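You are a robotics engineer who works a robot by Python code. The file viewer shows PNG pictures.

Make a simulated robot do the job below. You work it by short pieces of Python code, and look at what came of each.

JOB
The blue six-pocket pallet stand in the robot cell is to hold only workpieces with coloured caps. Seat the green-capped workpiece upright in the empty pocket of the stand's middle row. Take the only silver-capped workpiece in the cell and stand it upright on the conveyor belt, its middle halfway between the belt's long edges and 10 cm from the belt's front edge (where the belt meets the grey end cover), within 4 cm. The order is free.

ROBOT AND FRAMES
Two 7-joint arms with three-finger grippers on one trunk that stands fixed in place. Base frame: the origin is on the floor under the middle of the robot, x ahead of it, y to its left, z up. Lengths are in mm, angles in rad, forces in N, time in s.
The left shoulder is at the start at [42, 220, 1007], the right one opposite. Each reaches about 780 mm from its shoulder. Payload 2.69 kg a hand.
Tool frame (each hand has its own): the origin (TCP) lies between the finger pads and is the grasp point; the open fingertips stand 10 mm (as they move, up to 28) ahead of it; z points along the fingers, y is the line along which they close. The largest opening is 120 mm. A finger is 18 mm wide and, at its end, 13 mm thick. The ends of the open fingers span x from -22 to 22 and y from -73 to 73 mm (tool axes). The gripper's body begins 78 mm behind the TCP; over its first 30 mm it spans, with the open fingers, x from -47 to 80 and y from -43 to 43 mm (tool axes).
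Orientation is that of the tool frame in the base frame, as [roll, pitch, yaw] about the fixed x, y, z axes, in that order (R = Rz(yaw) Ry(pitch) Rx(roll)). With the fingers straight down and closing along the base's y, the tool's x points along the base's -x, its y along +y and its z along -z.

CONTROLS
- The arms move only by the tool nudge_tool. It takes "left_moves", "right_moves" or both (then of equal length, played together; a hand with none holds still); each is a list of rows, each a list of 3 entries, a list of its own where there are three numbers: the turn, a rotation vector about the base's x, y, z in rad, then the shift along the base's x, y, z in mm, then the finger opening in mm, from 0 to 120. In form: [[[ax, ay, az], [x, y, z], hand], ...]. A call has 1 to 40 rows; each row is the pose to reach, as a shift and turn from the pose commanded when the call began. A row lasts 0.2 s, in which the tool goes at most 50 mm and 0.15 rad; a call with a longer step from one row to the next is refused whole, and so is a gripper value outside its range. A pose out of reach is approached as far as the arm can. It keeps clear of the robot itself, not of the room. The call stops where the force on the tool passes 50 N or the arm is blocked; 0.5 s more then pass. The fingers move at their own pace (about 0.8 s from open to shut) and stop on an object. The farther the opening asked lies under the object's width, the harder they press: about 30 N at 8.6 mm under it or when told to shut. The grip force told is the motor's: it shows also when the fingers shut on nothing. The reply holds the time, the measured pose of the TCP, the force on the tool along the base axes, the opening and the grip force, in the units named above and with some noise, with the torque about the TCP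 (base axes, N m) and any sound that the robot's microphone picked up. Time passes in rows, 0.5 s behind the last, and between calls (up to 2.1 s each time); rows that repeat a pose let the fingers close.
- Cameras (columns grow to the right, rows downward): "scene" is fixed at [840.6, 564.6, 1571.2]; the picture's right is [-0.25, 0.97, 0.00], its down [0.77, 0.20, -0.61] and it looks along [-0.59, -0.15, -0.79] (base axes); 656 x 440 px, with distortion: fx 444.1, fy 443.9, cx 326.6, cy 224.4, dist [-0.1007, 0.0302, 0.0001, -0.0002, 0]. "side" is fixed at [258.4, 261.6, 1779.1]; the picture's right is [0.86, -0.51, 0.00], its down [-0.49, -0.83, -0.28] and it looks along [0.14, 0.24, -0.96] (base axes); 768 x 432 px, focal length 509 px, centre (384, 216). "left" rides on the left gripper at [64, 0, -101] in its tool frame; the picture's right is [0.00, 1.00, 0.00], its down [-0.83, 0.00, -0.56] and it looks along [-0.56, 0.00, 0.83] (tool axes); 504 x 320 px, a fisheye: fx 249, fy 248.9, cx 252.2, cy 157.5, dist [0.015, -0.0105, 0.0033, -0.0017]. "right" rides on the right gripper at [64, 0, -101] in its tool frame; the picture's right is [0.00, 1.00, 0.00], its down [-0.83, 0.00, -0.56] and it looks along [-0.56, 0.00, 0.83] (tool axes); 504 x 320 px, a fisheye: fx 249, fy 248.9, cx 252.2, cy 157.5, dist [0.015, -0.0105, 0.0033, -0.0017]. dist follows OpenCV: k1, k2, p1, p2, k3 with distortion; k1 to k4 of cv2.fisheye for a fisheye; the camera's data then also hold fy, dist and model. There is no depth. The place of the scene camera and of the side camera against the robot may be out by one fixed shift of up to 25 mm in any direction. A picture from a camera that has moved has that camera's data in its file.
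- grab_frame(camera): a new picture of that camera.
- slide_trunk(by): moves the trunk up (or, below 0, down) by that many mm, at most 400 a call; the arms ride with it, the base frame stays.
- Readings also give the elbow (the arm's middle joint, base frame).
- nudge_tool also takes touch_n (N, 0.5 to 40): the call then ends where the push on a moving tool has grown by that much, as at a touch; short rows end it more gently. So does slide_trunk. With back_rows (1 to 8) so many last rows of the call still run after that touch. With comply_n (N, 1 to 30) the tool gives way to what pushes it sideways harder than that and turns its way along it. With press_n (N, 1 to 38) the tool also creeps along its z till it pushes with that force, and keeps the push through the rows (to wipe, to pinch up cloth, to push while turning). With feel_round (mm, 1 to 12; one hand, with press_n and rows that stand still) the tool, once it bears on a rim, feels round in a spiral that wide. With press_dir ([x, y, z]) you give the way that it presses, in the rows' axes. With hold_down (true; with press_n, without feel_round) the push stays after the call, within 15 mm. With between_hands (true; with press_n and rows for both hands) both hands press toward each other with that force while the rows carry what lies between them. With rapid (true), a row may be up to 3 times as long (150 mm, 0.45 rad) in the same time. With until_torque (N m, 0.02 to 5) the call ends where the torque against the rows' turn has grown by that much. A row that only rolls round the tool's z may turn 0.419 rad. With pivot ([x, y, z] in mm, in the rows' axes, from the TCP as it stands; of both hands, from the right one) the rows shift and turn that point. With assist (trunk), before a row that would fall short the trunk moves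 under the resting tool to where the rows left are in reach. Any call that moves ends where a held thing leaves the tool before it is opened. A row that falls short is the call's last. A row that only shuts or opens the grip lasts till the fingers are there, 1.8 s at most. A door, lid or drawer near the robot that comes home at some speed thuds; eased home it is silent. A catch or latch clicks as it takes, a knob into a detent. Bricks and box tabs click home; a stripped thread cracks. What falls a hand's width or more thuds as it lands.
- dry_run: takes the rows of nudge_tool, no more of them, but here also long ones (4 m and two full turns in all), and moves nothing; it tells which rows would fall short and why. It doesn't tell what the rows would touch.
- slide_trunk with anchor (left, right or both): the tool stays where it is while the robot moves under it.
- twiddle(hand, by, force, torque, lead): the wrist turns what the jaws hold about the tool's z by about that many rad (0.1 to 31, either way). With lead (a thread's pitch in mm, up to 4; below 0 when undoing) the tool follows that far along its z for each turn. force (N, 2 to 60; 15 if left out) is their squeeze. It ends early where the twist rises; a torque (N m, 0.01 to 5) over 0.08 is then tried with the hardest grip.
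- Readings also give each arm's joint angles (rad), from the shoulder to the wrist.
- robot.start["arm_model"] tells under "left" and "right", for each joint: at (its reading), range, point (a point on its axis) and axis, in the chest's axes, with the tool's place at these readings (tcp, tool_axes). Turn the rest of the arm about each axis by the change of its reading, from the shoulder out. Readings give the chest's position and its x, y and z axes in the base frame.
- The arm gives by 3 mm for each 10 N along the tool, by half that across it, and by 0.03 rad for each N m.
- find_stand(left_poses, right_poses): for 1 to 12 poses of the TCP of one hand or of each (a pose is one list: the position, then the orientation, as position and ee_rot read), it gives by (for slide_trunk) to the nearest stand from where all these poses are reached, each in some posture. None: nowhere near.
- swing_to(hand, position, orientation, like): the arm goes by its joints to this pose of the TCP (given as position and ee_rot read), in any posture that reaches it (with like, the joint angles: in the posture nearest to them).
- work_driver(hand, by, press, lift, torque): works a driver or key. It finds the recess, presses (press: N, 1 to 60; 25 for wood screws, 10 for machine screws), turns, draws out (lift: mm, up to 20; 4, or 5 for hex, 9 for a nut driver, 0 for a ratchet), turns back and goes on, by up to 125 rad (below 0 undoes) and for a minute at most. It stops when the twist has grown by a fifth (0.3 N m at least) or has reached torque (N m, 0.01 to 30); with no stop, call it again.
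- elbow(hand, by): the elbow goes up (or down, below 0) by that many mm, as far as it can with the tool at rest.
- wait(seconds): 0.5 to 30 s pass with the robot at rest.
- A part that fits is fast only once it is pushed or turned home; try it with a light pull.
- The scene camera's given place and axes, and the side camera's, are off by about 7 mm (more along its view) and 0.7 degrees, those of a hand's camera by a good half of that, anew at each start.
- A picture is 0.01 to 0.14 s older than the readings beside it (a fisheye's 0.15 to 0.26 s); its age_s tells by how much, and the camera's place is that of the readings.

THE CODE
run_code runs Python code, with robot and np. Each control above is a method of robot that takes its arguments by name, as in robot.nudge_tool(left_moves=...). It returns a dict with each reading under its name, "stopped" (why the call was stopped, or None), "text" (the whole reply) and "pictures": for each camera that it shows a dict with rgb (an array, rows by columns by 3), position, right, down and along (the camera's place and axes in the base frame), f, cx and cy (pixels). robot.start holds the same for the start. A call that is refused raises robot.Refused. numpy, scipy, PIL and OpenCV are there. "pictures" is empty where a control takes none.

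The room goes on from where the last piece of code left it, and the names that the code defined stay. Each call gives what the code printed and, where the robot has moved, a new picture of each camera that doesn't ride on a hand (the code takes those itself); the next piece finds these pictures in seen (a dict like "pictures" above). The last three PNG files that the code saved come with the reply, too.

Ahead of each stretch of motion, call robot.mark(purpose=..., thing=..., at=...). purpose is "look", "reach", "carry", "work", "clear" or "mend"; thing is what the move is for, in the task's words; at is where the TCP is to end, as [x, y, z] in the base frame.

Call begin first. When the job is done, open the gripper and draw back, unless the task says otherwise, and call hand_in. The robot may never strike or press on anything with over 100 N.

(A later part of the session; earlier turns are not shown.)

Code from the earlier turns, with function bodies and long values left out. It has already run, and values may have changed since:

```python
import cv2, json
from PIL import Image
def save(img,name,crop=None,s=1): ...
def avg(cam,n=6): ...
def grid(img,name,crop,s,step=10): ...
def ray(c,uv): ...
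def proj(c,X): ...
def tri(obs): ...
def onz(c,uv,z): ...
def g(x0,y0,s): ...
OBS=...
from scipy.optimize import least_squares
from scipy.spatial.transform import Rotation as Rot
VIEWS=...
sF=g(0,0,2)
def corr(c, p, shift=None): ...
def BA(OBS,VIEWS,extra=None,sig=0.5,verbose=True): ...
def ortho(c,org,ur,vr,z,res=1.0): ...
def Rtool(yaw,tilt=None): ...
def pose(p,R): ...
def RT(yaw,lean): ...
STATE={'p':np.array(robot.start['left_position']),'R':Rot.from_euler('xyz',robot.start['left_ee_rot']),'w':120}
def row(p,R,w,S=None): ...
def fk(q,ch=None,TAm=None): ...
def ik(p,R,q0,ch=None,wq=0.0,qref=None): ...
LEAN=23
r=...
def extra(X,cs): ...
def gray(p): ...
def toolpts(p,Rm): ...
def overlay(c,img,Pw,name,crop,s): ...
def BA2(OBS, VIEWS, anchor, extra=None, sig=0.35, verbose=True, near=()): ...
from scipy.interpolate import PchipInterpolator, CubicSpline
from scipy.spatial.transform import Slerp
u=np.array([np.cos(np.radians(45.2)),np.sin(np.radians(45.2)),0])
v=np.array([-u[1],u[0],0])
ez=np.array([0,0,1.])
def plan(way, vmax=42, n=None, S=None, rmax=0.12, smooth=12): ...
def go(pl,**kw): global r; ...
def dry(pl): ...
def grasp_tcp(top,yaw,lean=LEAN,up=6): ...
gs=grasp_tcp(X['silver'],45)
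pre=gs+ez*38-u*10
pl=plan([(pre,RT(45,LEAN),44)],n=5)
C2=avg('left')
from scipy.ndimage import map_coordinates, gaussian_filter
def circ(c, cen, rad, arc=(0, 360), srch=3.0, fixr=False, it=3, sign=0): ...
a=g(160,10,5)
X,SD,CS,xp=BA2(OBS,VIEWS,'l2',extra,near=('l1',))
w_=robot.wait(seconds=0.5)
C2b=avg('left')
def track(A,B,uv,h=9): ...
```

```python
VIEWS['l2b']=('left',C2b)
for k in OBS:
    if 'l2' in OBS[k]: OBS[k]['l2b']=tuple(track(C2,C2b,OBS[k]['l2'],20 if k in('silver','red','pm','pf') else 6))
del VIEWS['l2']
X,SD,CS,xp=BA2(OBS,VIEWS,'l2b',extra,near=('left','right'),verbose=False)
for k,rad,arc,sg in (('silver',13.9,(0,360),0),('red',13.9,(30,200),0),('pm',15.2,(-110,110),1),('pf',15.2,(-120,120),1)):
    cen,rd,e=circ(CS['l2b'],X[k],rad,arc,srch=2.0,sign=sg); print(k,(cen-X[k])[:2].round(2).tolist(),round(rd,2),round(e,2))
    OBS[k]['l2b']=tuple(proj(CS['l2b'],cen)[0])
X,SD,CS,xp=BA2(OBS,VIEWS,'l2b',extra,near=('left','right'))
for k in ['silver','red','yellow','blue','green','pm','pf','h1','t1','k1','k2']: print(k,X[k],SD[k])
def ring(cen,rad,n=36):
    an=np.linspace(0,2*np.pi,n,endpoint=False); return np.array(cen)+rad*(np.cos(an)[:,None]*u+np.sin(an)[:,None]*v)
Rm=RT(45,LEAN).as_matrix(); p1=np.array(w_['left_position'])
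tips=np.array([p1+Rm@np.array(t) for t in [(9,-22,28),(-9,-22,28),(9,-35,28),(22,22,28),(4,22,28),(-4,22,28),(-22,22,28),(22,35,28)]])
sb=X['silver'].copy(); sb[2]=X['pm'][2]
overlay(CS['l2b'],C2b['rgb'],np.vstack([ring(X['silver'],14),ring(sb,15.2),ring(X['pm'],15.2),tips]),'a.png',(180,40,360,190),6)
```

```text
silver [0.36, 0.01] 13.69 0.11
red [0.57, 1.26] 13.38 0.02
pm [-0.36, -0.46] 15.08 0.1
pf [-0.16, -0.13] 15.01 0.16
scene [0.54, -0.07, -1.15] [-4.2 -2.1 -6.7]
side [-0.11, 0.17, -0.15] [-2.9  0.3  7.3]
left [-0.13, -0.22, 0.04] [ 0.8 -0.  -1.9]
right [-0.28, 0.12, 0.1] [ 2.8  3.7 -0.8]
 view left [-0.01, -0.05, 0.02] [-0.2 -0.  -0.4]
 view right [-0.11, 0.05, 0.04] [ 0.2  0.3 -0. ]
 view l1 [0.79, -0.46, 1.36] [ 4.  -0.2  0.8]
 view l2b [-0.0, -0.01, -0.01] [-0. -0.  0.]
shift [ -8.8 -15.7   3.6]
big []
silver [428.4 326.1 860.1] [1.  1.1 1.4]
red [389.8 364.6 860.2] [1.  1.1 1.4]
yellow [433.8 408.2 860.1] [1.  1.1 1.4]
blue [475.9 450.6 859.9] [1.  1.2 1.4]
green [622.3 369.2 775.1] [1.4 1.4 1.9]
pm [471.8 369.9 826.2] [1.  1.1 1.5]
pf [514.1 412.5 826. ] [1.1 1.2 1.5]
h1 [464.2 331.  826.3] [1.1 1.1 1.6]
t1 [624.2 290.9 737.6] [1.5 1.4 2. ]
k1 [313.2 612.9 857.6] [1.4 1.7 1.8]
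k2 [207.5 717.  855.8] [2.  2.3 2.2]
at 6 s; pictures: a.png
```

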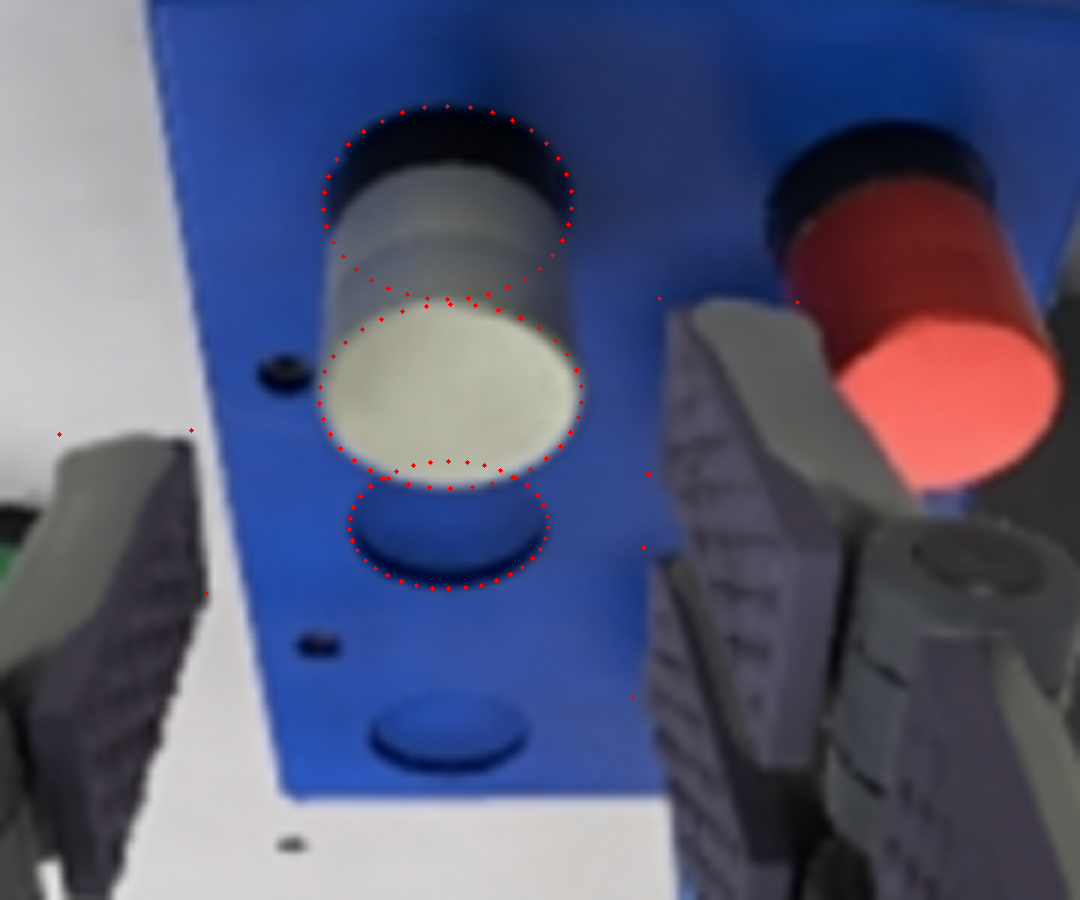

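```python
gs=grasp_tcp(X['silver'],45)-0.5*v
robot.mark(purpose='reach',thing='silver-capped workpiece',at=gs.tolist())
mid=gs+ez*22-u*2
go(plan([(mid,RT(45,LEAN),44),(gs,RT(45,LEAN),44)],n=6),touch_n=6)
if r['stopped'] is None:
    go([(gs,RT(45,LEAN),20)]*2)
    C3=avg('left'); grid(C3['rgb'],'a.png',(170,60,350,230),6)
```

```text
stopped: None | t 7.7 cmd [423.9 320.9 866.1] pos [424.1, 322.2, 866.7] [3.136, 0.401, -2.355] F [-0.1, 0.0, 0.3] T [-0.01, -0.01, 0.0] w 43.7 0.0 q [2.646, 1.037, 0.99, 2.094, -1.67, -1.51, 1.766] elbow [184.2, 458.7, 1099.1] chest [24.7, -0.9, 1010.9]
  > left joints allow a turn about the tool's z of: [4.712, -1.222]
stopped: None | t 9.0 cmd [423.9 320.9 866.1] pos [424.1, 322.2, 866.6] [3.136, 0.401, -2.353] F [-0.5, 0.6, -0.2] T [0.02, 0.0, 0.01] w 28.1 23.7 q [2.646, 1.037, 0.99, 2.094, -1.67, -1.508, 1.766] elbow [184.2, 458.7, 1099.1] chest [24.7, -1.0, 1010.9]
  > left joints allow a turn about the tool's z of: [4.712, -1.222]
at 9 s; pictures: scene, side, a.png
```

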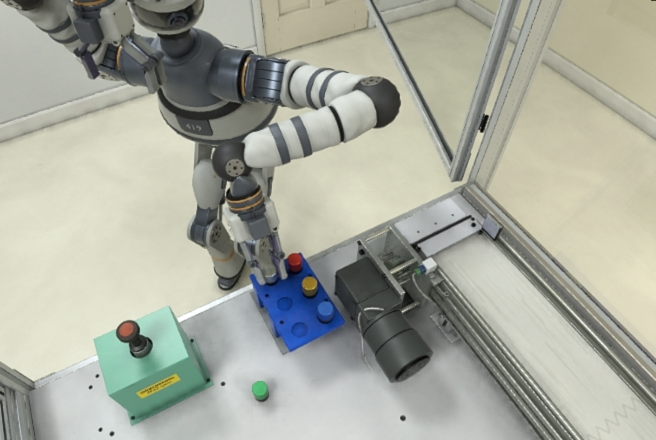

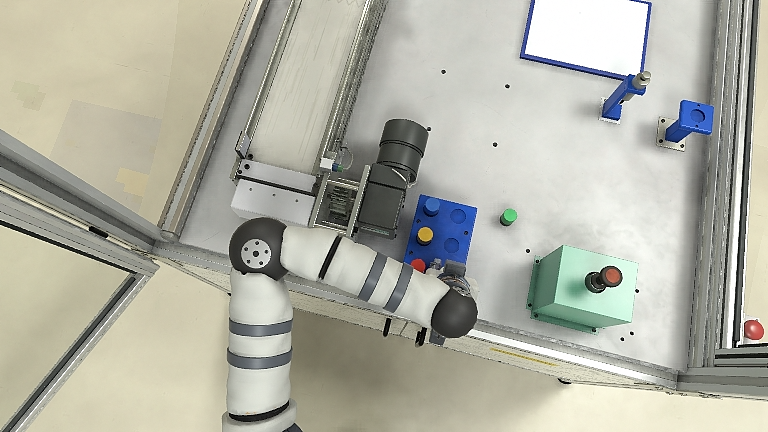

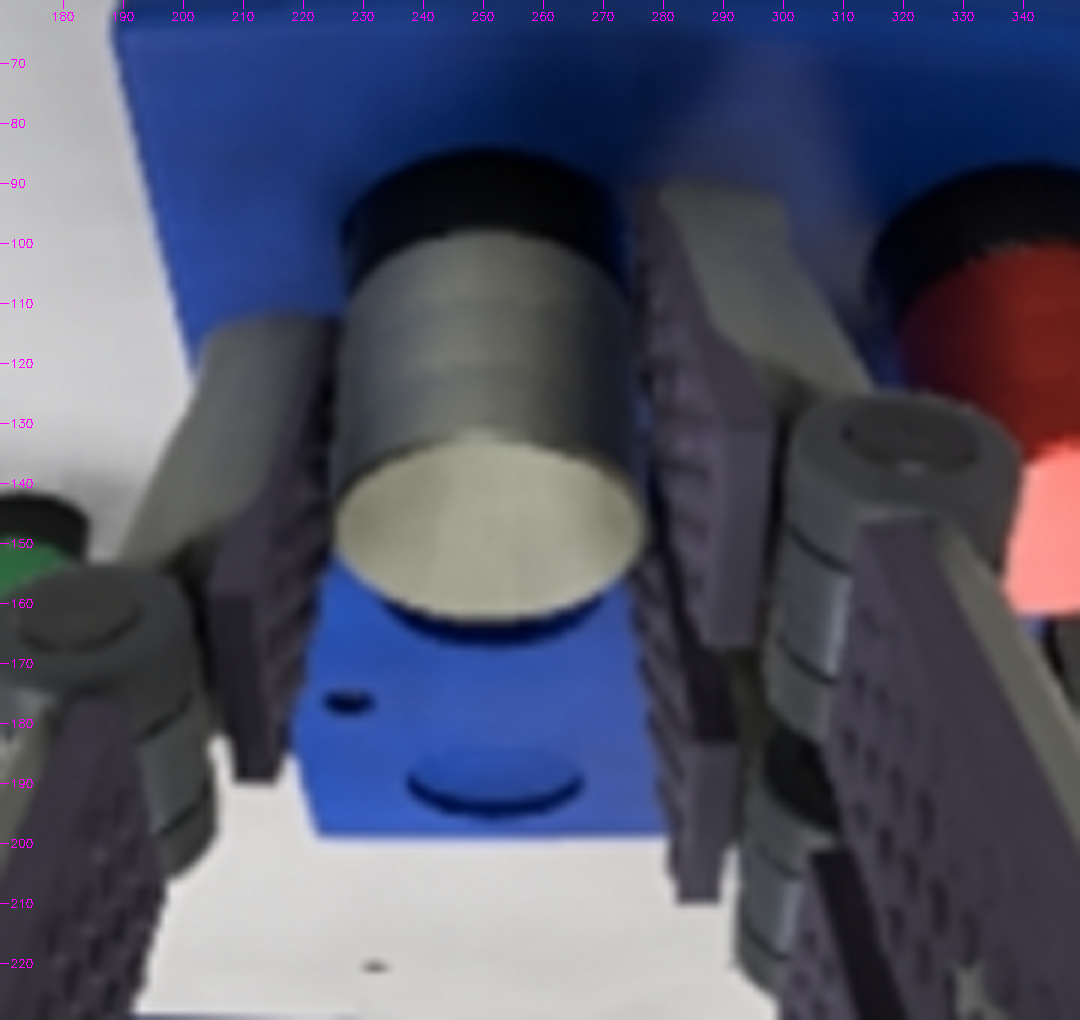

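```python
GS=dict(p=np.array(r['left_position']),R=Rot.from_euler('xyz',r['left_ee_rot']))
c3c=corr(C3,xp[12:18])
cen,rd,e=circ(c3c,X['silver'],13.9,srch=2.5); print('silver top now',cen,rd,e)
cen2,rd,e=circ(c3c,X['pf'],15.1,(-100,100),srch=2.5,sign=1); print('pf',cen2,rd,e)
b2=g(380,170,5); c=g(330,40,6); c2=g(330,0,6); a2=g(190,60,5); r3=g(260,60,5)
print('gear plate near',tri([(CS['l1'],c(567,400)),(CS['scene'],sF(721,484)),(CS['right'],r3(1046,160))]))
print('gear plate far',tri([(CS['scene'],b2(115,613)),(CS['left'],c2(205,702)),(CS['right'],r3(1103,378))]))
print('gear plate2',tri([(CS['l1'],c(809,417)),(CS['scene'],b2(50,283))]))
print('sensor',tri([(CS['scene'],b2(247,468)),(CS['side'],a2(681,516)),(CS['left'],c2(421,457))]))
print('reflector top',tri([(CS['scene'],b2(607,287)),(CS['side'],a2(262,358)),(CS['l1'],c(947,860))]))
km=(X['k1']+X['k2'])/2; print(km)
for z in (848,854):
    ims=[ortho(CS[n],km,(-30,170),(-110,110),z,0.5) for n in ('scene','side','left')]
    Image.fromarray(np.hstack(ims)).save('o%d.png'%z)
```

```text
silver top now [428.9 325.6 860.1] 13.264211619614088 0.09017217811751449
pf [513.3 410.4 826. ] 14.82154428157423 0.10914342725192938
gear plate near (array([311.1, 479.4, 860.1]), [2.9, 3.3, 0.5])
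gear plate far (array([409.7, 579.4, 863.9]), [1.5, 1.2, 1.4])
gear plate2 (array([258.7, 528.6, 860.8]), [1.5, 1.5])
sensor (array([341. , 617.7, 877.5]), [0.2, 0.7, 0.6])
reflector top (array([234.9, 742.8, 903.8]), [0.7, 1.4, 1.1])
[260.4 665.  856.7]
at 9 s; pictures: o848.png, o854.png
```

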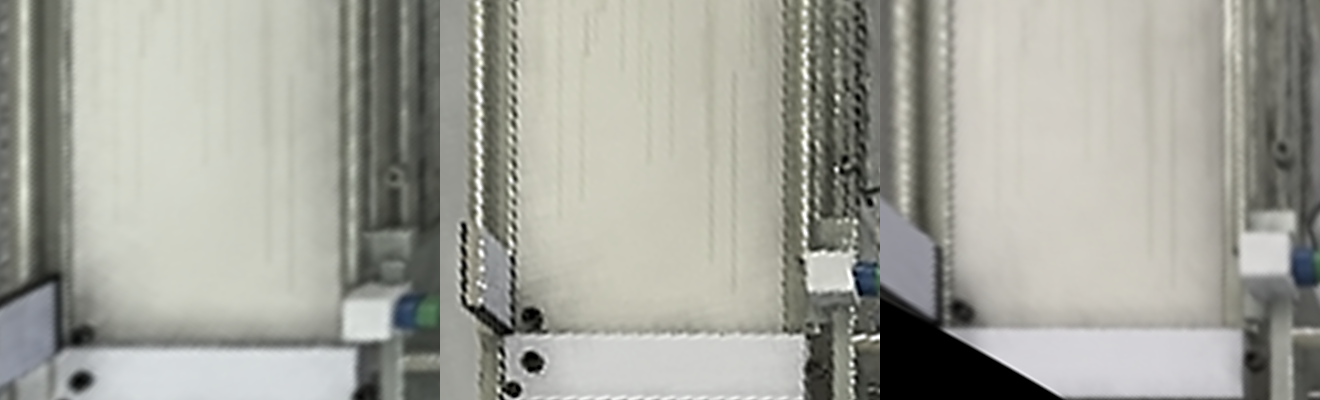

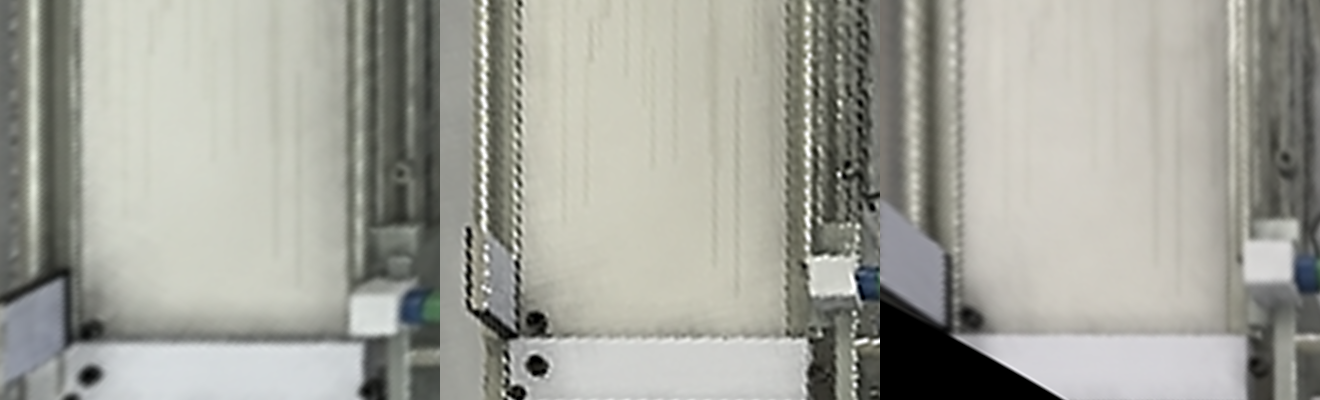

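```python
belt=km+100*u+3*v; belt[2]=851+38
YB=54
gb=grasp_tcp(belt,YB,up=6.5)
way=[(gs+ez*30,RT(45,LEAN),20),(gs+np.array([-8,35,72]),RT(45,LEAN),20),(np.array([385,490,953.]),RT(48,LEAN),20),(np.array([338,675,950.]),RT(53,LEAN),20),(gb+np.array([1,-8,36]),RT(YB,LEAN),20),(gb+ez*14,RT(YB,LEAN),20)]
pl=plan(way,vmax=36)
print(np.array([x[0] for x in pl]))
t=robot.dry_run(left_moves=[row(*x) for x in pl+[(gb-ez*8,RT(YB,LEAN),20)]])['text']; print(t)
if t.startswith('every'):
    robot.mark(purpose='carry',thing='silver-capped workpiece',at=gb.tolist())
    go(pl)
    w_=robot.wait(seconds=0.5)
    C4=avg('left'); save(C4['rgb'],'a.png',s=2); grid(C4['rgb'],'b.png',(170,60,350,230),6)
```

```text
[[423.9 320.9 880.6]
 [423.4 323.3 906.3]
 [417.8 347.9 934.3]
 [411.5 375.6 942.8]
 [404.1 408.  947.9]
 [396.  443.3 951.3]
 [387.8 478.5 952.9]
 [379.7 511.9 953. ]
 [371.3 545.3 952.8]
 [362.7 578.8 952.4]
 [354.1 612.1 951.8]
 [345.6 645.1 951. ]
 [337.4 677.4 949.9]
 [328.3 712.1 940.2]
 [325.1 728.7 924.1]
 [324.7 732.5 909.5]]
every row is in reach
stopped: None | t 12.6 cmd [324.7 732.5 909.5] pos [325.4, 733.0, 907.8] [3.141, 0.399, -2.203] F [0.1, -0.2, -0.3] T [0.03, 0.02, -0.02] w 28.1 23.9 q [2.833, 1.56, 1.126, 1.07, -1.932, -1.574, 0.377] elbow [73.3, 512.5, 1015.3] chest [24.9, 1.6, 1013.8]
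  > left joints allow a turn about the tool's z of: [3.316, -2.618]
at 13 s; pictures: scene, side, a.png, b.png
```

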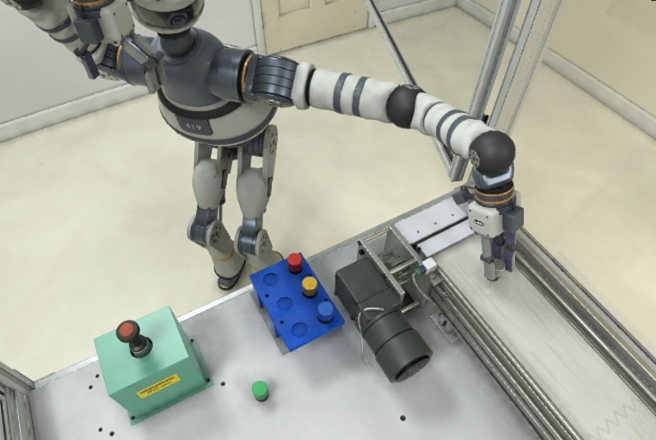

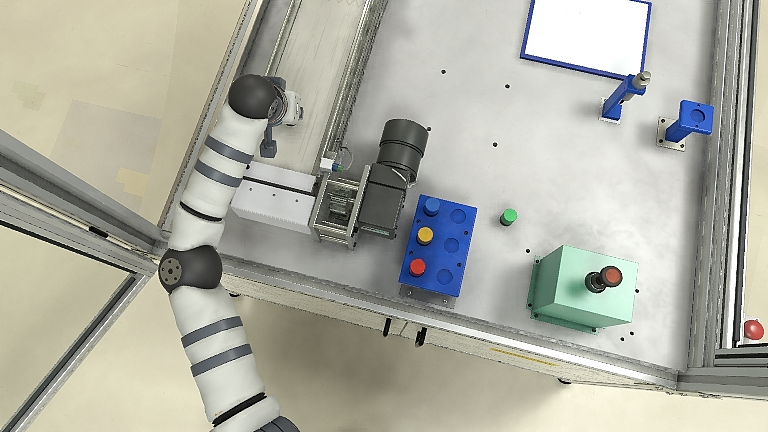

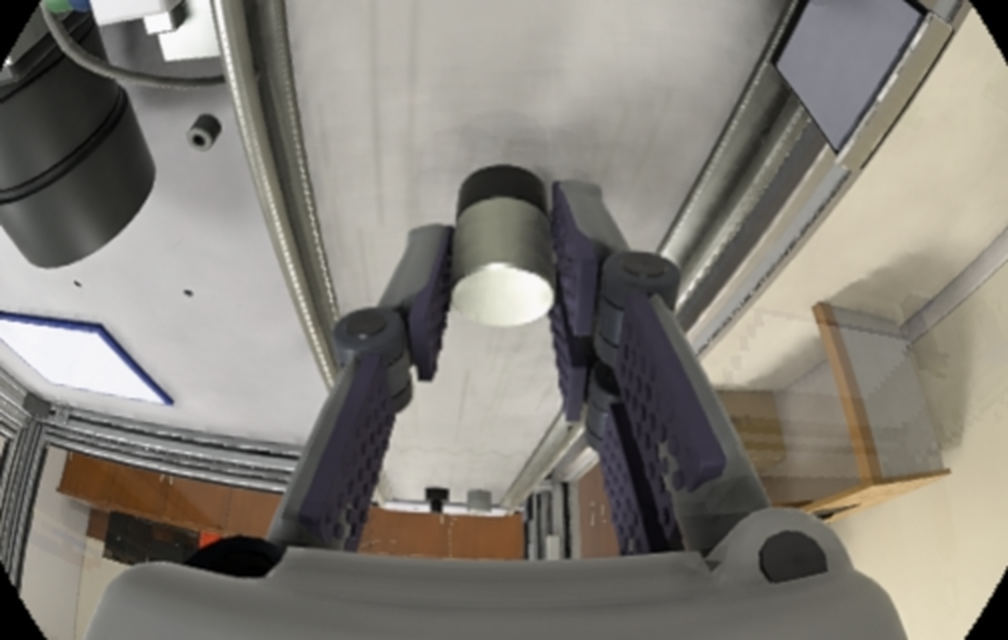

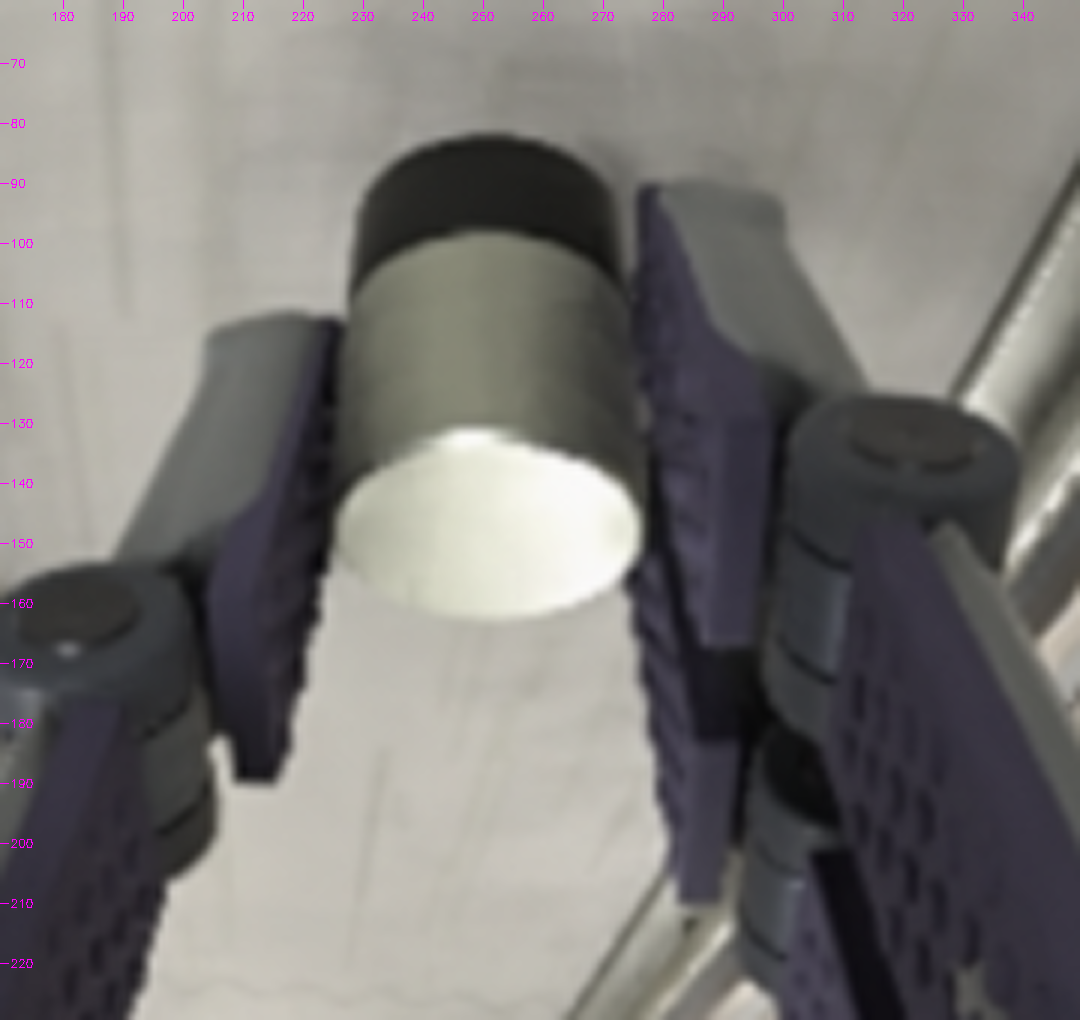

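```python
robot.mark(purpose='carry',thing='silver-capped workpiece',at=gb.tolist())
p0=STATE['p'].copy()
zs=[4,8,11,13,15,17,19,21,23]
go([(p0-ez*z,RT(YB,LEAN),20) for z in zs],touch_n=2.5)
C5=avg('left'); grid(C5['rgb'],'b.png',(170,60,350,230),6)
```

```text
stopped: stopped in row 8 (left hand): the force on the tool changed by as much as was asked; the commanded pose now lies on the row's line, as far along as the tool got | t 15.1 cmd [324.7 732.5 886.5] pos [324.5, 733.1, 892.1] [3.139, 0.402, -2.204] F [-0.1, -0.1, -0.5] T [0.02, 0.04, 0.0] w 28.1 24.0 q [2.813, 1.585, 1.105, 1.094, -1.923, -1.538, 0.393] elbow [68.2, 513.5, 1013.3] chest [24.8, 1.5, 1013.8]
  > left joints allow a turn about the tool's z of: [3.316, -2.618]
  > stopped in row 8 (left hand): the force on the tool changed by as much as was asked; the commanded pose now lies on the row's line, as far along as the tool got
at 15 s; pictures: scene, side, b.png
```

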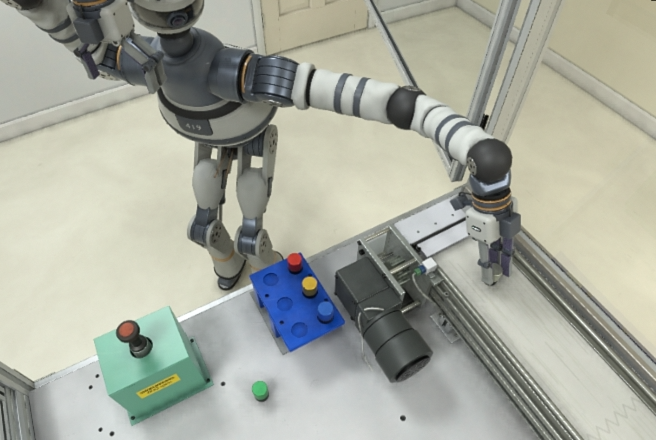

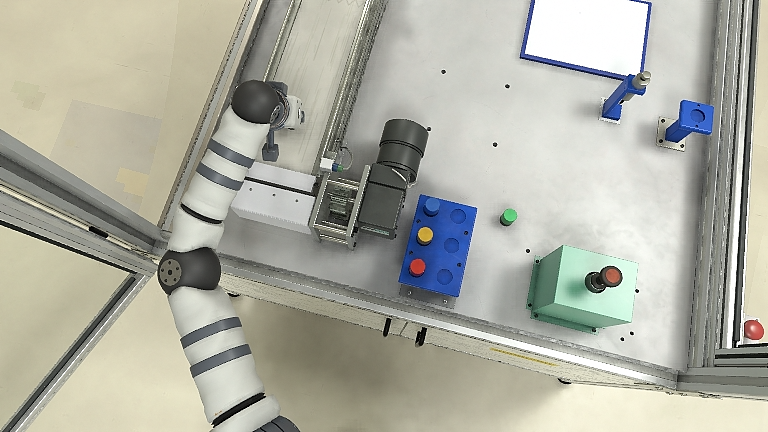

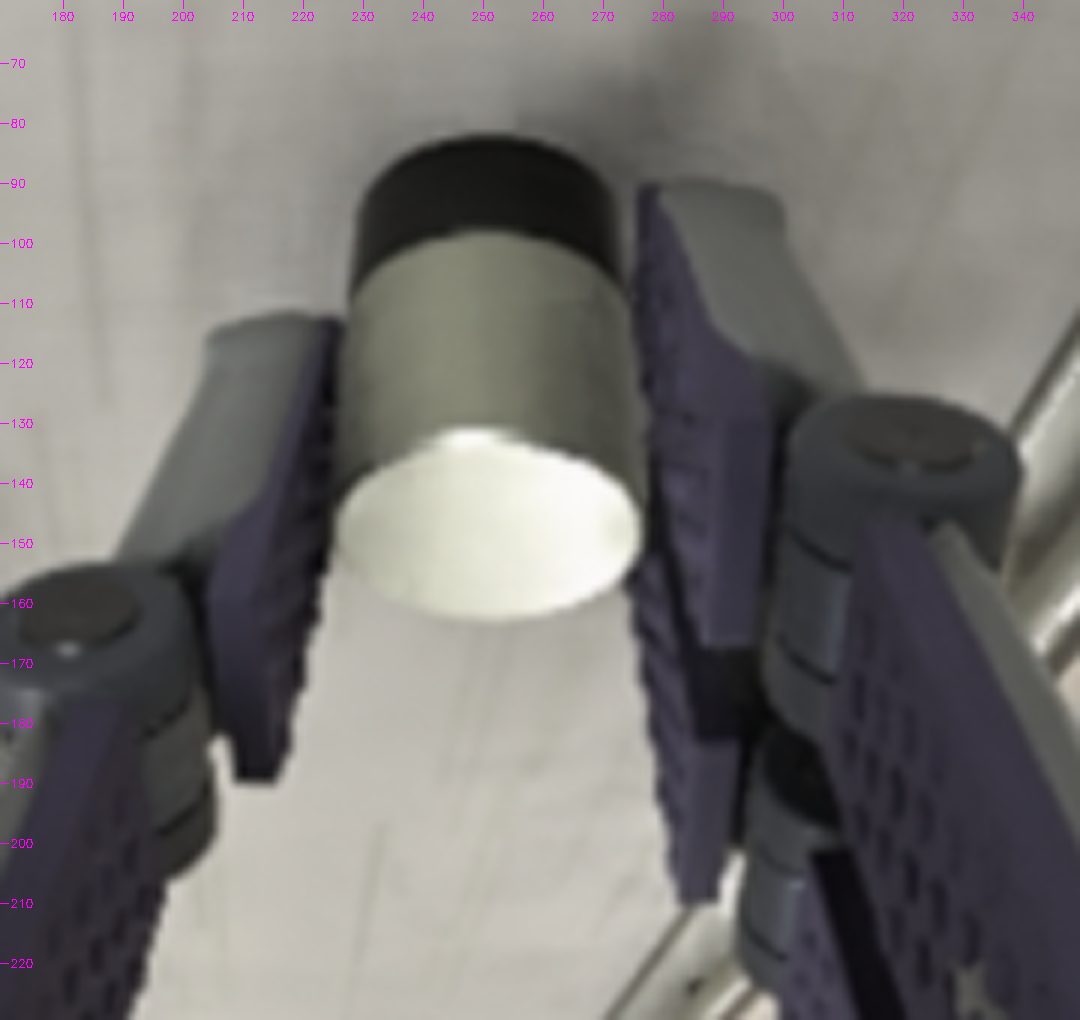

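```python
STATE['p']=np.array([324.7,732.5,892.5])
pb=STATE['p'].copy()
YG=45
gg=grasp_tcp(X['green'],YG)
preg=gg+ez*42-u*8
W=56
way=[(pb+np.array([-3,-4,42]),RT(YB,LEAN),W),(pb+np.array([20,-50,64]),RT(YB-1,LEAN),W),(np.array([470,520,950.]),RT(48,LEAN),W),(np.array([575,375,922.]),RT(YG,LEAN),W),(preg+np.array([-10,-8,45]),RT(YG,LEAN),W),(preg,RT(YG,LEAN),W)]
pl=plan(way,vmax=40)
print(np.array([x[0] for x in pl]))
t=robot.dry_run(left_moves=[row(*x) for x in pl+[(gg,RT(YG,LEAN),W)]])['text']; print(t)
```

```text
[[322.5 731.9 911. ]
 [321.9 727.4 936.9]
 [337.9 694.6 954.8]
 [357.7 661.8 956.4]
 [380.1 631.  955.7]
 [404.6 600.5 954.6]
 [429.9 570.1 953.1]
 [454.9 539.6 951.3]
 [478.4 508.5 949.2]
 [502.2 474.4 946. ]
 [525.9 439.6 941.3]
 [548.5 407.4 934.5]
 [569.1 381.4 925.4]
 [587.4 361.7 905.4]
 [601.9 350.7 867.8]
 [609.3 353.9 838.6]
 [611.9 358.7 823.1]]
every row is in reach
at 15 s; pictures: scene, side
```

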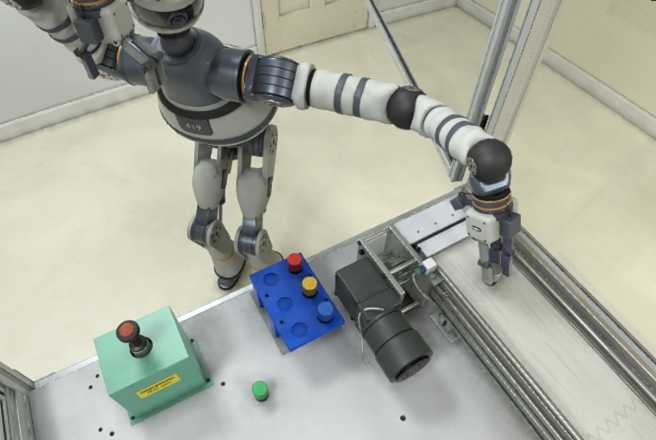

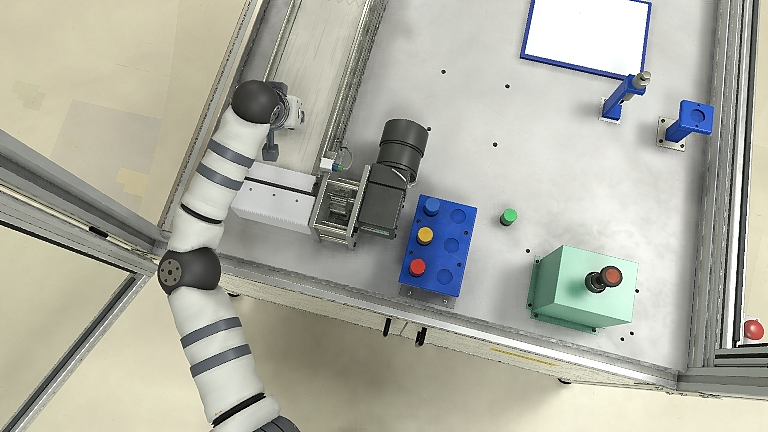

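```python
robot.mark(purpose='clear',thing='silver-capped workpiece',at=(pb+np.array([-3,-4,42])).tolist())
go([(pb,RT(YB,LEAN),W)])
if r['left_grip_width']>50:
    robot.mark(purpose='reach',thing='green-capped workpiece',at=gg.tolist())
    go(pl)
    w_=robot.wait(seconds=0.5); print(w_['left_position'])
    C6=avg('left'); save(C6['rgb'],'a.png',s=2); grid(C6['rgb'],'b.png',(170,30,350,200),6)
```

```text
stopped: None | t 15.9 cmd [324.7 732.5 892.5] pos [324.5, 733.1, 892.1] [3.139, 0.402, -2.204] F [-0.9, 0.3, 0.1] T [-0.03, 0.01, 0.0] w 56.0 0.0 q [2.813, 1.585, 1.105, 1.094, -1.925, -1.538, 0.393] elbow [68.2, 513.5, 1013.3] chest [24.9, 1.5, 1013.8]
  > left joints allow a turn about the tool's z of: [3.316, -2.618]
stopped: None | t 19.8 cmd [611.9 358.7 823.1] pos [613.6, 357.9, 824.9] [3.14, 0.403, -2.351] F [0.9, -0.4, 1.0] T [0.02, -0.04, 0.01] w 56.0 0.1 q [2.128, 0.621, 1.278, 1.023, -1.73, -1.333, 1.222] elbow [292.5, 369.2, 1042.9] chest [22.4, 0.1, 1014.9]
  > left joints allow a turn about the tool's z of: [4.189, -1.745]
[613.7, 358.2, 825.1]
at 20 s; pictures: scene, side, a.png, b.png
```

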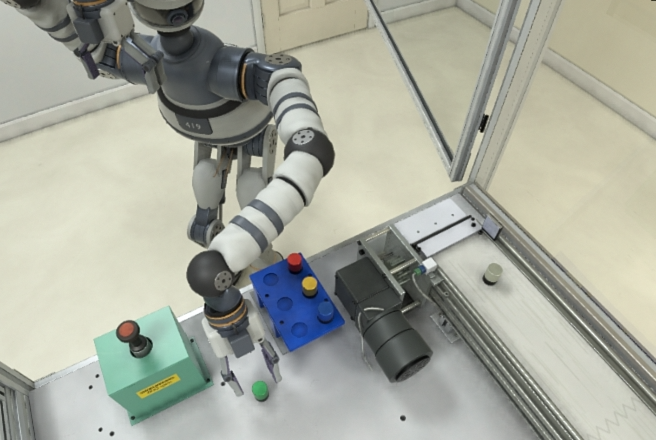

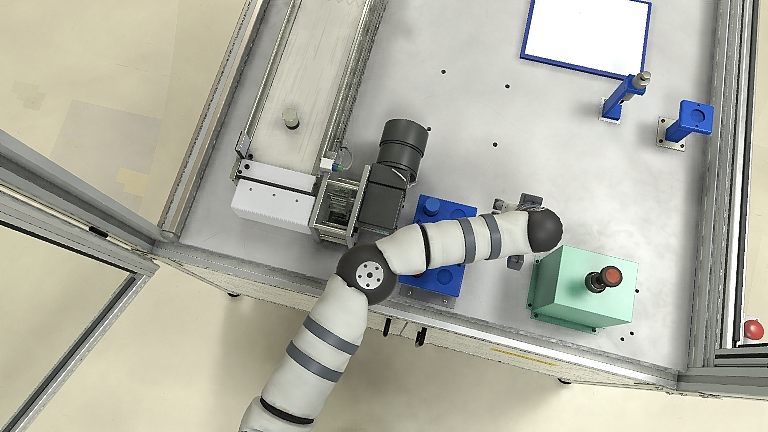

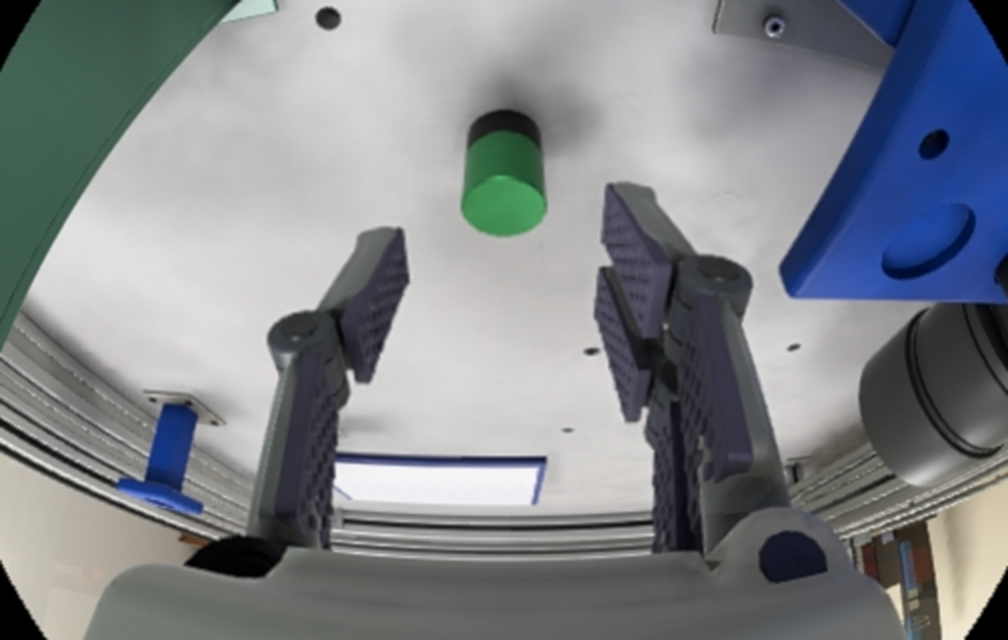

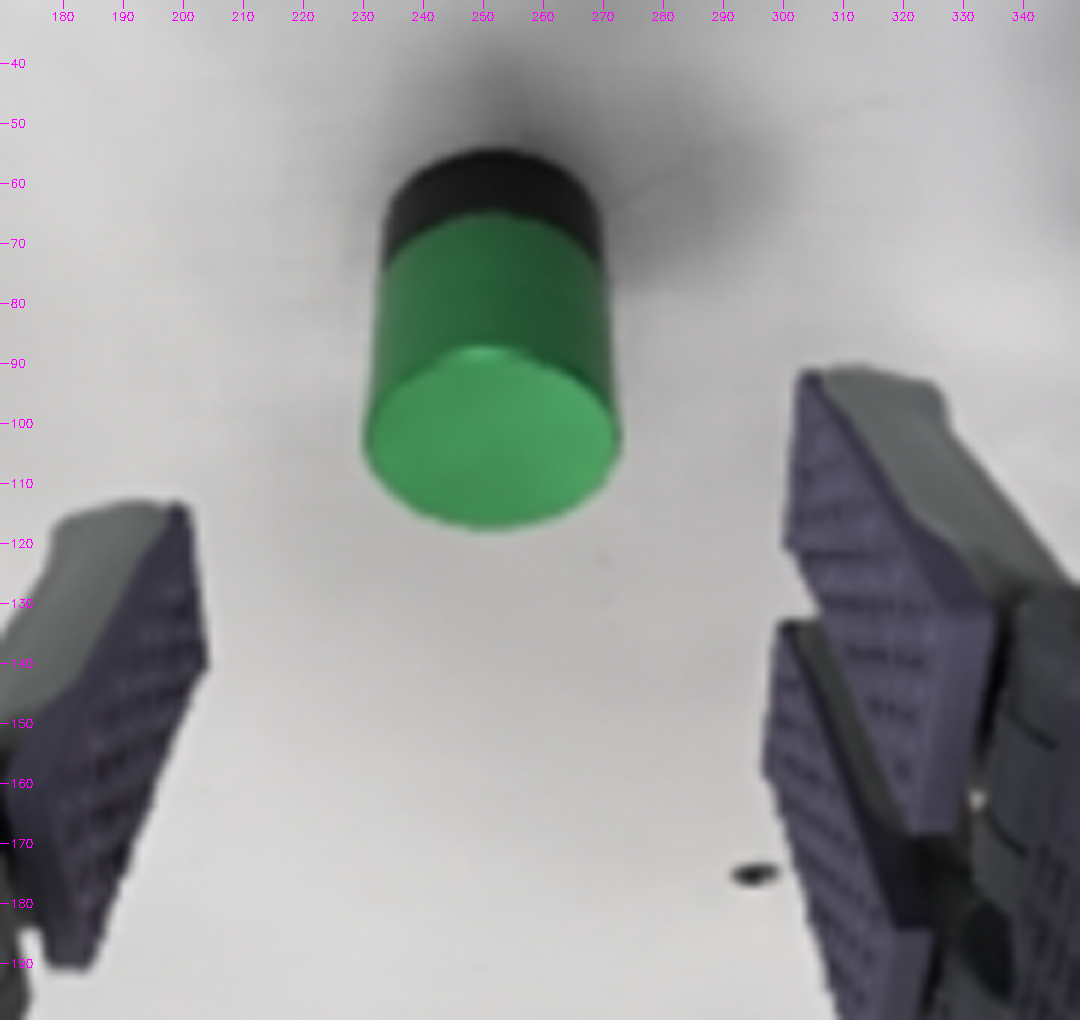

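```python
VIEWS['l6']=('left',C6)
a=g(170,30,6); f2=g(0,0,2)
def blob(c,uv,h=7):
    G=gray(c); x,y=int(round(uv[0])),int(round(uv[1])); w=G[max(y-h,0):y+h+1,x-h:x+h+1]
    bg=np.median(np.concatenate([w[0],w[-1],w[:,0],w[:,-1]])); m=np.clip(bg-w-0.25*(bg-w.min()),0,None)
    yy,xx=np.mgrid[max(y-h,0):y+h+1,x-h:x+h+1]; return (float((m*xx).sum()/m.sum()),float((m*yy).sum()/m.sum()))
OBS['green']['l6']=a(492,440)
for k,uv,h in (('t1',f2(328,18),9),('t2',f2(591,351),6),('t3',f2(568,430),5),('t4',f2(794,347),6),('h2',f2(934,144),11)): OBS[k]['l6']=blob(C6,uv,h); print(k,uv,OBS[k]['l6'])
X,SD,CS,xp=BA2(OBS,VIEWS,'l6',extra,near=('left','right','l2b'),verbose=False)
cen,rd,e=circ(CS['l6'],X['green'],13.9,(-140,140),srch=2.0); print(cen,X['green'],rd,e)
OBS['green']['l6']=tuple(proj(CS['l6'],cen)[0])
X,SD,CS,xp=BA2(OBS,VIEWS,'l6',extra,near=('left','right','l2b'))
for k in ['silver','red','yellow','blue','green','pm','pf','h1','t1','k1','k2']: print(k,X[k],SD[k])
gbot=X['green'].copy(); gbot[2]=X['t1'][2]
print(circ(CS['l6'],gbot,14,(110,250),srch=2.0,fixr=True))
overlay(CS['l6'],C6['rgb'],np.vstack([ring(X['green'],14),ring(gbot,14),ring(X['pf'],15.2)]),'a.png',(200,30,504,160),4)
```

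```text
t1 (163.5, 8.5) (163.5493603852943, 8.548924532002529)
t2 (295.0, 175.0) (295.645156654211, 174.90830698476574)
t3 (283.5, 214.5) (283.4461139896373, 214.61658031088083)
t4 (396.5, 173.0) (396.4380125422094, 173.25)
h2 (466.5, 71.5) (466.86557081738346, 71.67493807700968)
[623.1 369.4 775.6] [622.9 369.2 775.6] 14.215683815337169 0.09852256718965277
scene [0.5, -0.14, -1.16] [-3.8 -2.  -7.2]
side [-0.09, 0.23, -0.22] [-2.9  0.7  7.3]
left [-0.2, -0.24, -0.01] [ 0.8 -0.2 -2. ]
right [-0.33, 0.13, 0.07] [ 2.7  3.8 -0.8]
 view left [-0.03, -0.03, 0.01] [-0.2  0.  -0.4]
 view right [-0.13, 0.05, 0.03] [ 0.2  0.3 -0. ]
 view l1 [0.79, -0.43, 1.33] [3.7 0.  0.9]
 view l2b [-0.03, -0.0, -0.07] [-0.3  0.1  0.3]
 view l6 [-0.0, -0.01, -0.0] [-0. -0. -0.]
shift [ -9.5 -15.3   3.7]
big []
silver [428.8 326.1 860.3] [1.1 1.  1.4]
red [390.2 364.5 860.4] [1.1 1.  1.4]
yellow [434.1 408.1 860.3] [1.1 1.  1.5]
blue [476.3 450.6 860.2] [1.1 1.  1.4]
green [622.9 369.3 775.7] [1.1 1.1 1.5]
pm [472.2 369.8 826.5] [1.1 1.  1.5]
pf [514.5 412.5 826.4] [1.1 1.  1.5]
h1 [464.6 330.9 826.6] [1.1 1.  1.5]
t1 [624.8 291.  738.3] [1.2 1.2 1.6]
k1 [313.4 612.8 857.7] [1.2 1.2 1.8]
k2 [207.6 716.7 855.8] [1.6 1.6 2.2]
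(array([623.6, 369.8, 738.3]), 14, 0.04391979871103413)
at 20 s; pictures: a.png
```

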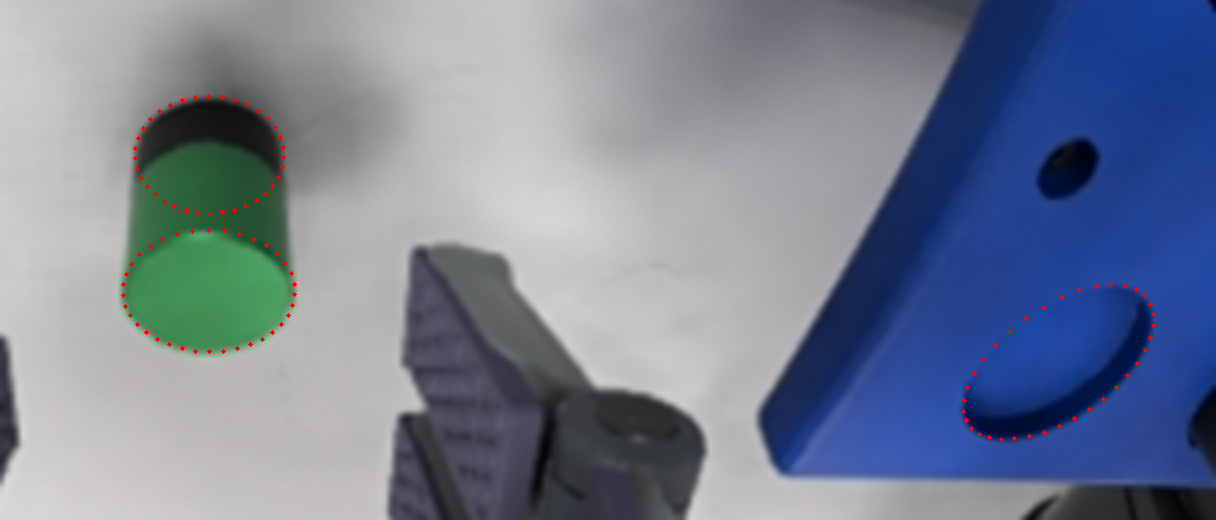

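```python
off=GS['p']-np.array([428.8,326.0,860.3]); print(off)
gg=X['green']+off
STATE['p']=np.array(w_['left_position'])*0.5+np.array(r['left_position'])*0.5
robot.mark(purpose='reach',thing='green-capped workpiece',at=gg.tolist())
go(plan([(gg+ez*20-u*1.5,RT(YG,LEAN),46),(gg,RT(YG,LEAN),46)],n=6),touch_n=6)
print(r['left_position'],gg)
if r['stopped'] is None and np.linalg.norm(np.array(r['left_position'])-gg)<3:
    go([(gg,RT(YG,LEAN),20)]*2)
    C7=avg('left'); grid(C7['rgb'],'a.png',(170,60,350,230),6)
```

```text
[-4.7 -3.8  6.3]
stopped: None | t 22.6 cmd [618.2 365.5 782. ] pos [615.6, 365.9, 781.9] [3.14, 0.403, -2.351] F [-0.4, 0.2, -0.3] T [0.01, 0.0, 0.01] w 46.1 0.1 q [2.054, 0.609, 1.244, 0.976, -1.733, -1.237, 1.22] elbow [294.8, 364.3, 1027.0] chest [22.6, 0.1, 1014.8]
  > left joints allow a turn about the tool's z of: [4.189, -1.745]
[615.6, 365.9, 781.9] [618.2 365.5 782. ]
stopped: None | t 23.8 cmd [618.2 365.5 782. ] pos [615.6, 366.0, 781.9] [3.14, 0.403, -2.351] F [0.1, 0.2, -0.1] T [0.01, -0.02, 0.05] w 28.0 23.2 q [2.054, 0.611, 1.244, 0.977, -1.733, -1.237, 1.22] elbow [294.8, 364.3, 1027.0] chest [22.6, 0.1, 1014.8]
  > left joints allow a turn about the tool's z of: [4.189, -1.745]
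at 24 s; pictures: scene, side, a.png
```

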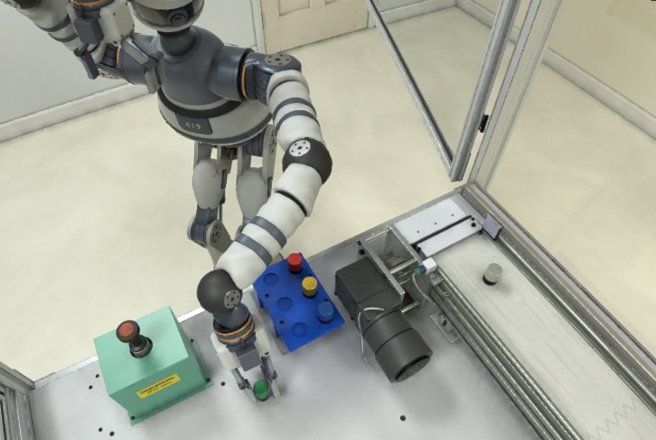

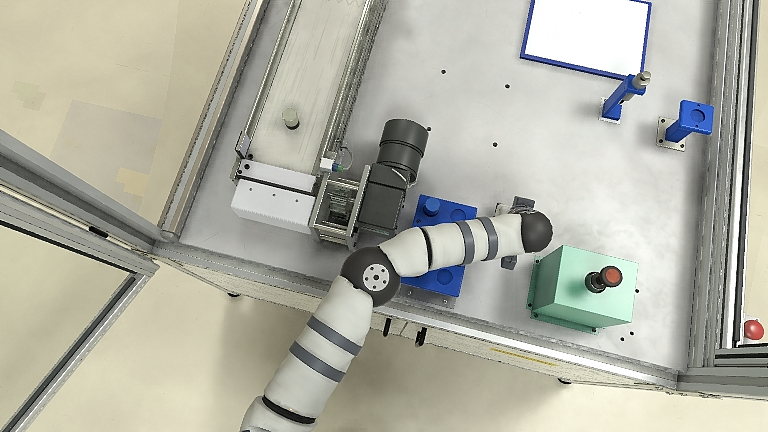

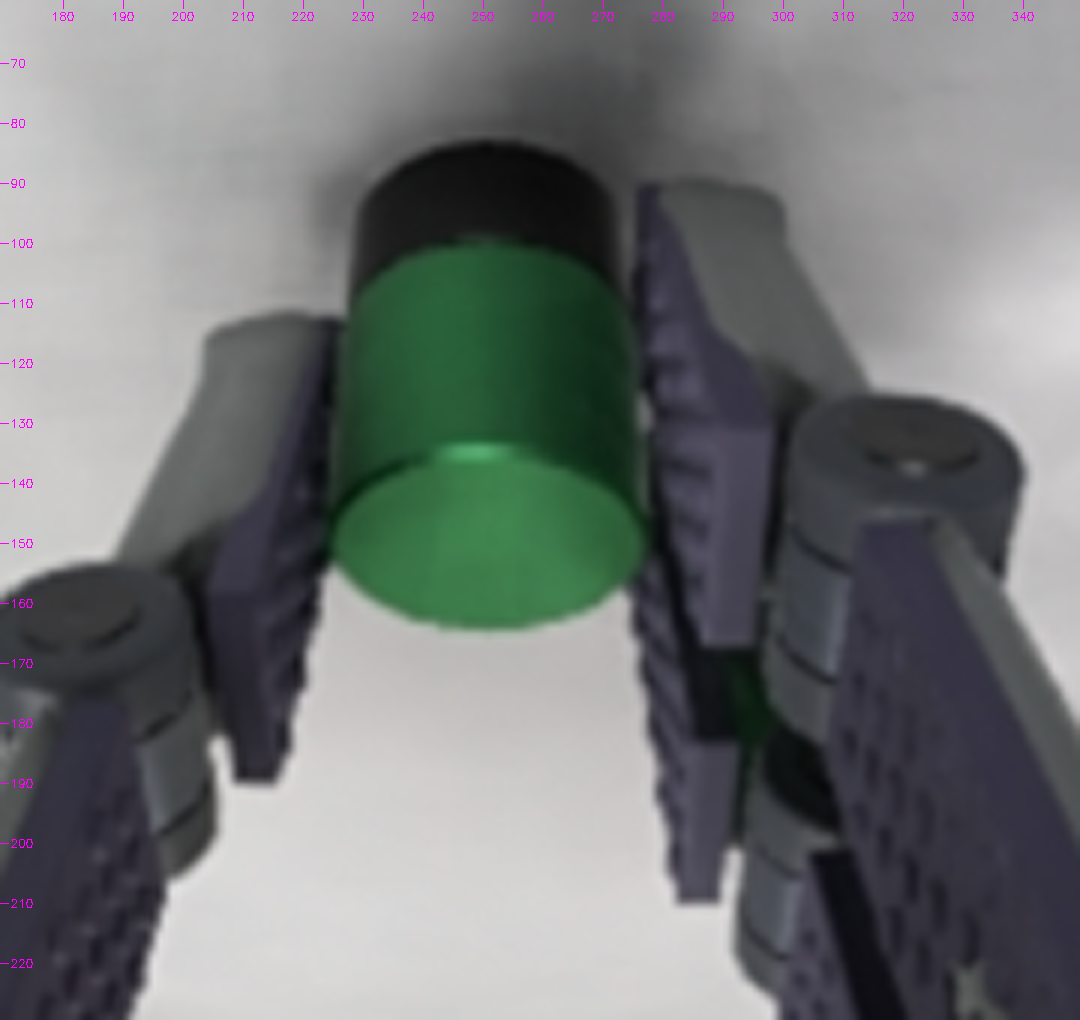

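```python
GG=dict(p=np.array(r['left_position']),R=Rot.from_euler('xyz',r['left_ee_rot']))
STATE['p']=0.5*(STATE['p']+GG['p'])
gp=X['pm']+off-0.9*u; gp[2]=866.6
R45=RT(45,LEAN)
p0=STATE['p']
way=[(p0+np.array([-2,-2,40]),R45,20),(p0+np.array([-18,-12,92]),R45,20),(np.array([550,352,900.]),R45,20),(gp+np.array([20,-8,30]),R45,20),(gp+ez*13,R45,20)]
pl=plan(way,vmax=30)
print(np.array([x[0] for x in pl]))
t=robot.dry_run(left_moves=[row(*x) for x in pl+[(gp-ez*4,R45,20)]])['text']; print(t)
if t.startswith('every'):
    robot.mark(purpose='carry',thing='green-capped workpiece',at=gp.tolist())
    go(pl)
    w_=robot.wait(seconds=0.5); print(w_['left_position'],w_['left_force'])
    C8=avg('left'); save(C8['rgb'],'a.png',s=2); grid(C8['rgb'],'b.png',(170,0,370,210),5)
```

```text
[[616.7 365.6 792.4]
 [615.6 364.4 812.9]
 [612.3 361.2 838.8]
 [604.3 355.4 864.1]
 [591.3 353.1 882.1]
 [567.1 352.2 896.4]
 [541.6 352.1 899.9]
 [514.8 353.8 899. ]
 [489.7 356.9 897. ]
 [473.8 361.8 887.9]
 [466.8 365.4 879.6]]
every row is in reach
stopped: None | t 26.4 cmd [466.8 365.4 879.6] pos [466.1, 366.0, 879.0] [-3.141, 0.405, -2.351] F [0.0, -0.5, -1.0] T [-0.01, 0.0, -0.03] w 28.0 23.5 q [2.398, 1.094, 1.271, 1.864, -1.759, -1.587, 1.524] elbow [188.5, 468.6, 1070.4] chest [23.5, 0.2, 1014.6]
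  > left joints allow a turn about the tool's z of: [4.538, -1.396]
[466.2, 365.9, 879.1] [1.1, -0.6, 0.3]
at 27 s; pictures: scene, side, a.png, b.png
```

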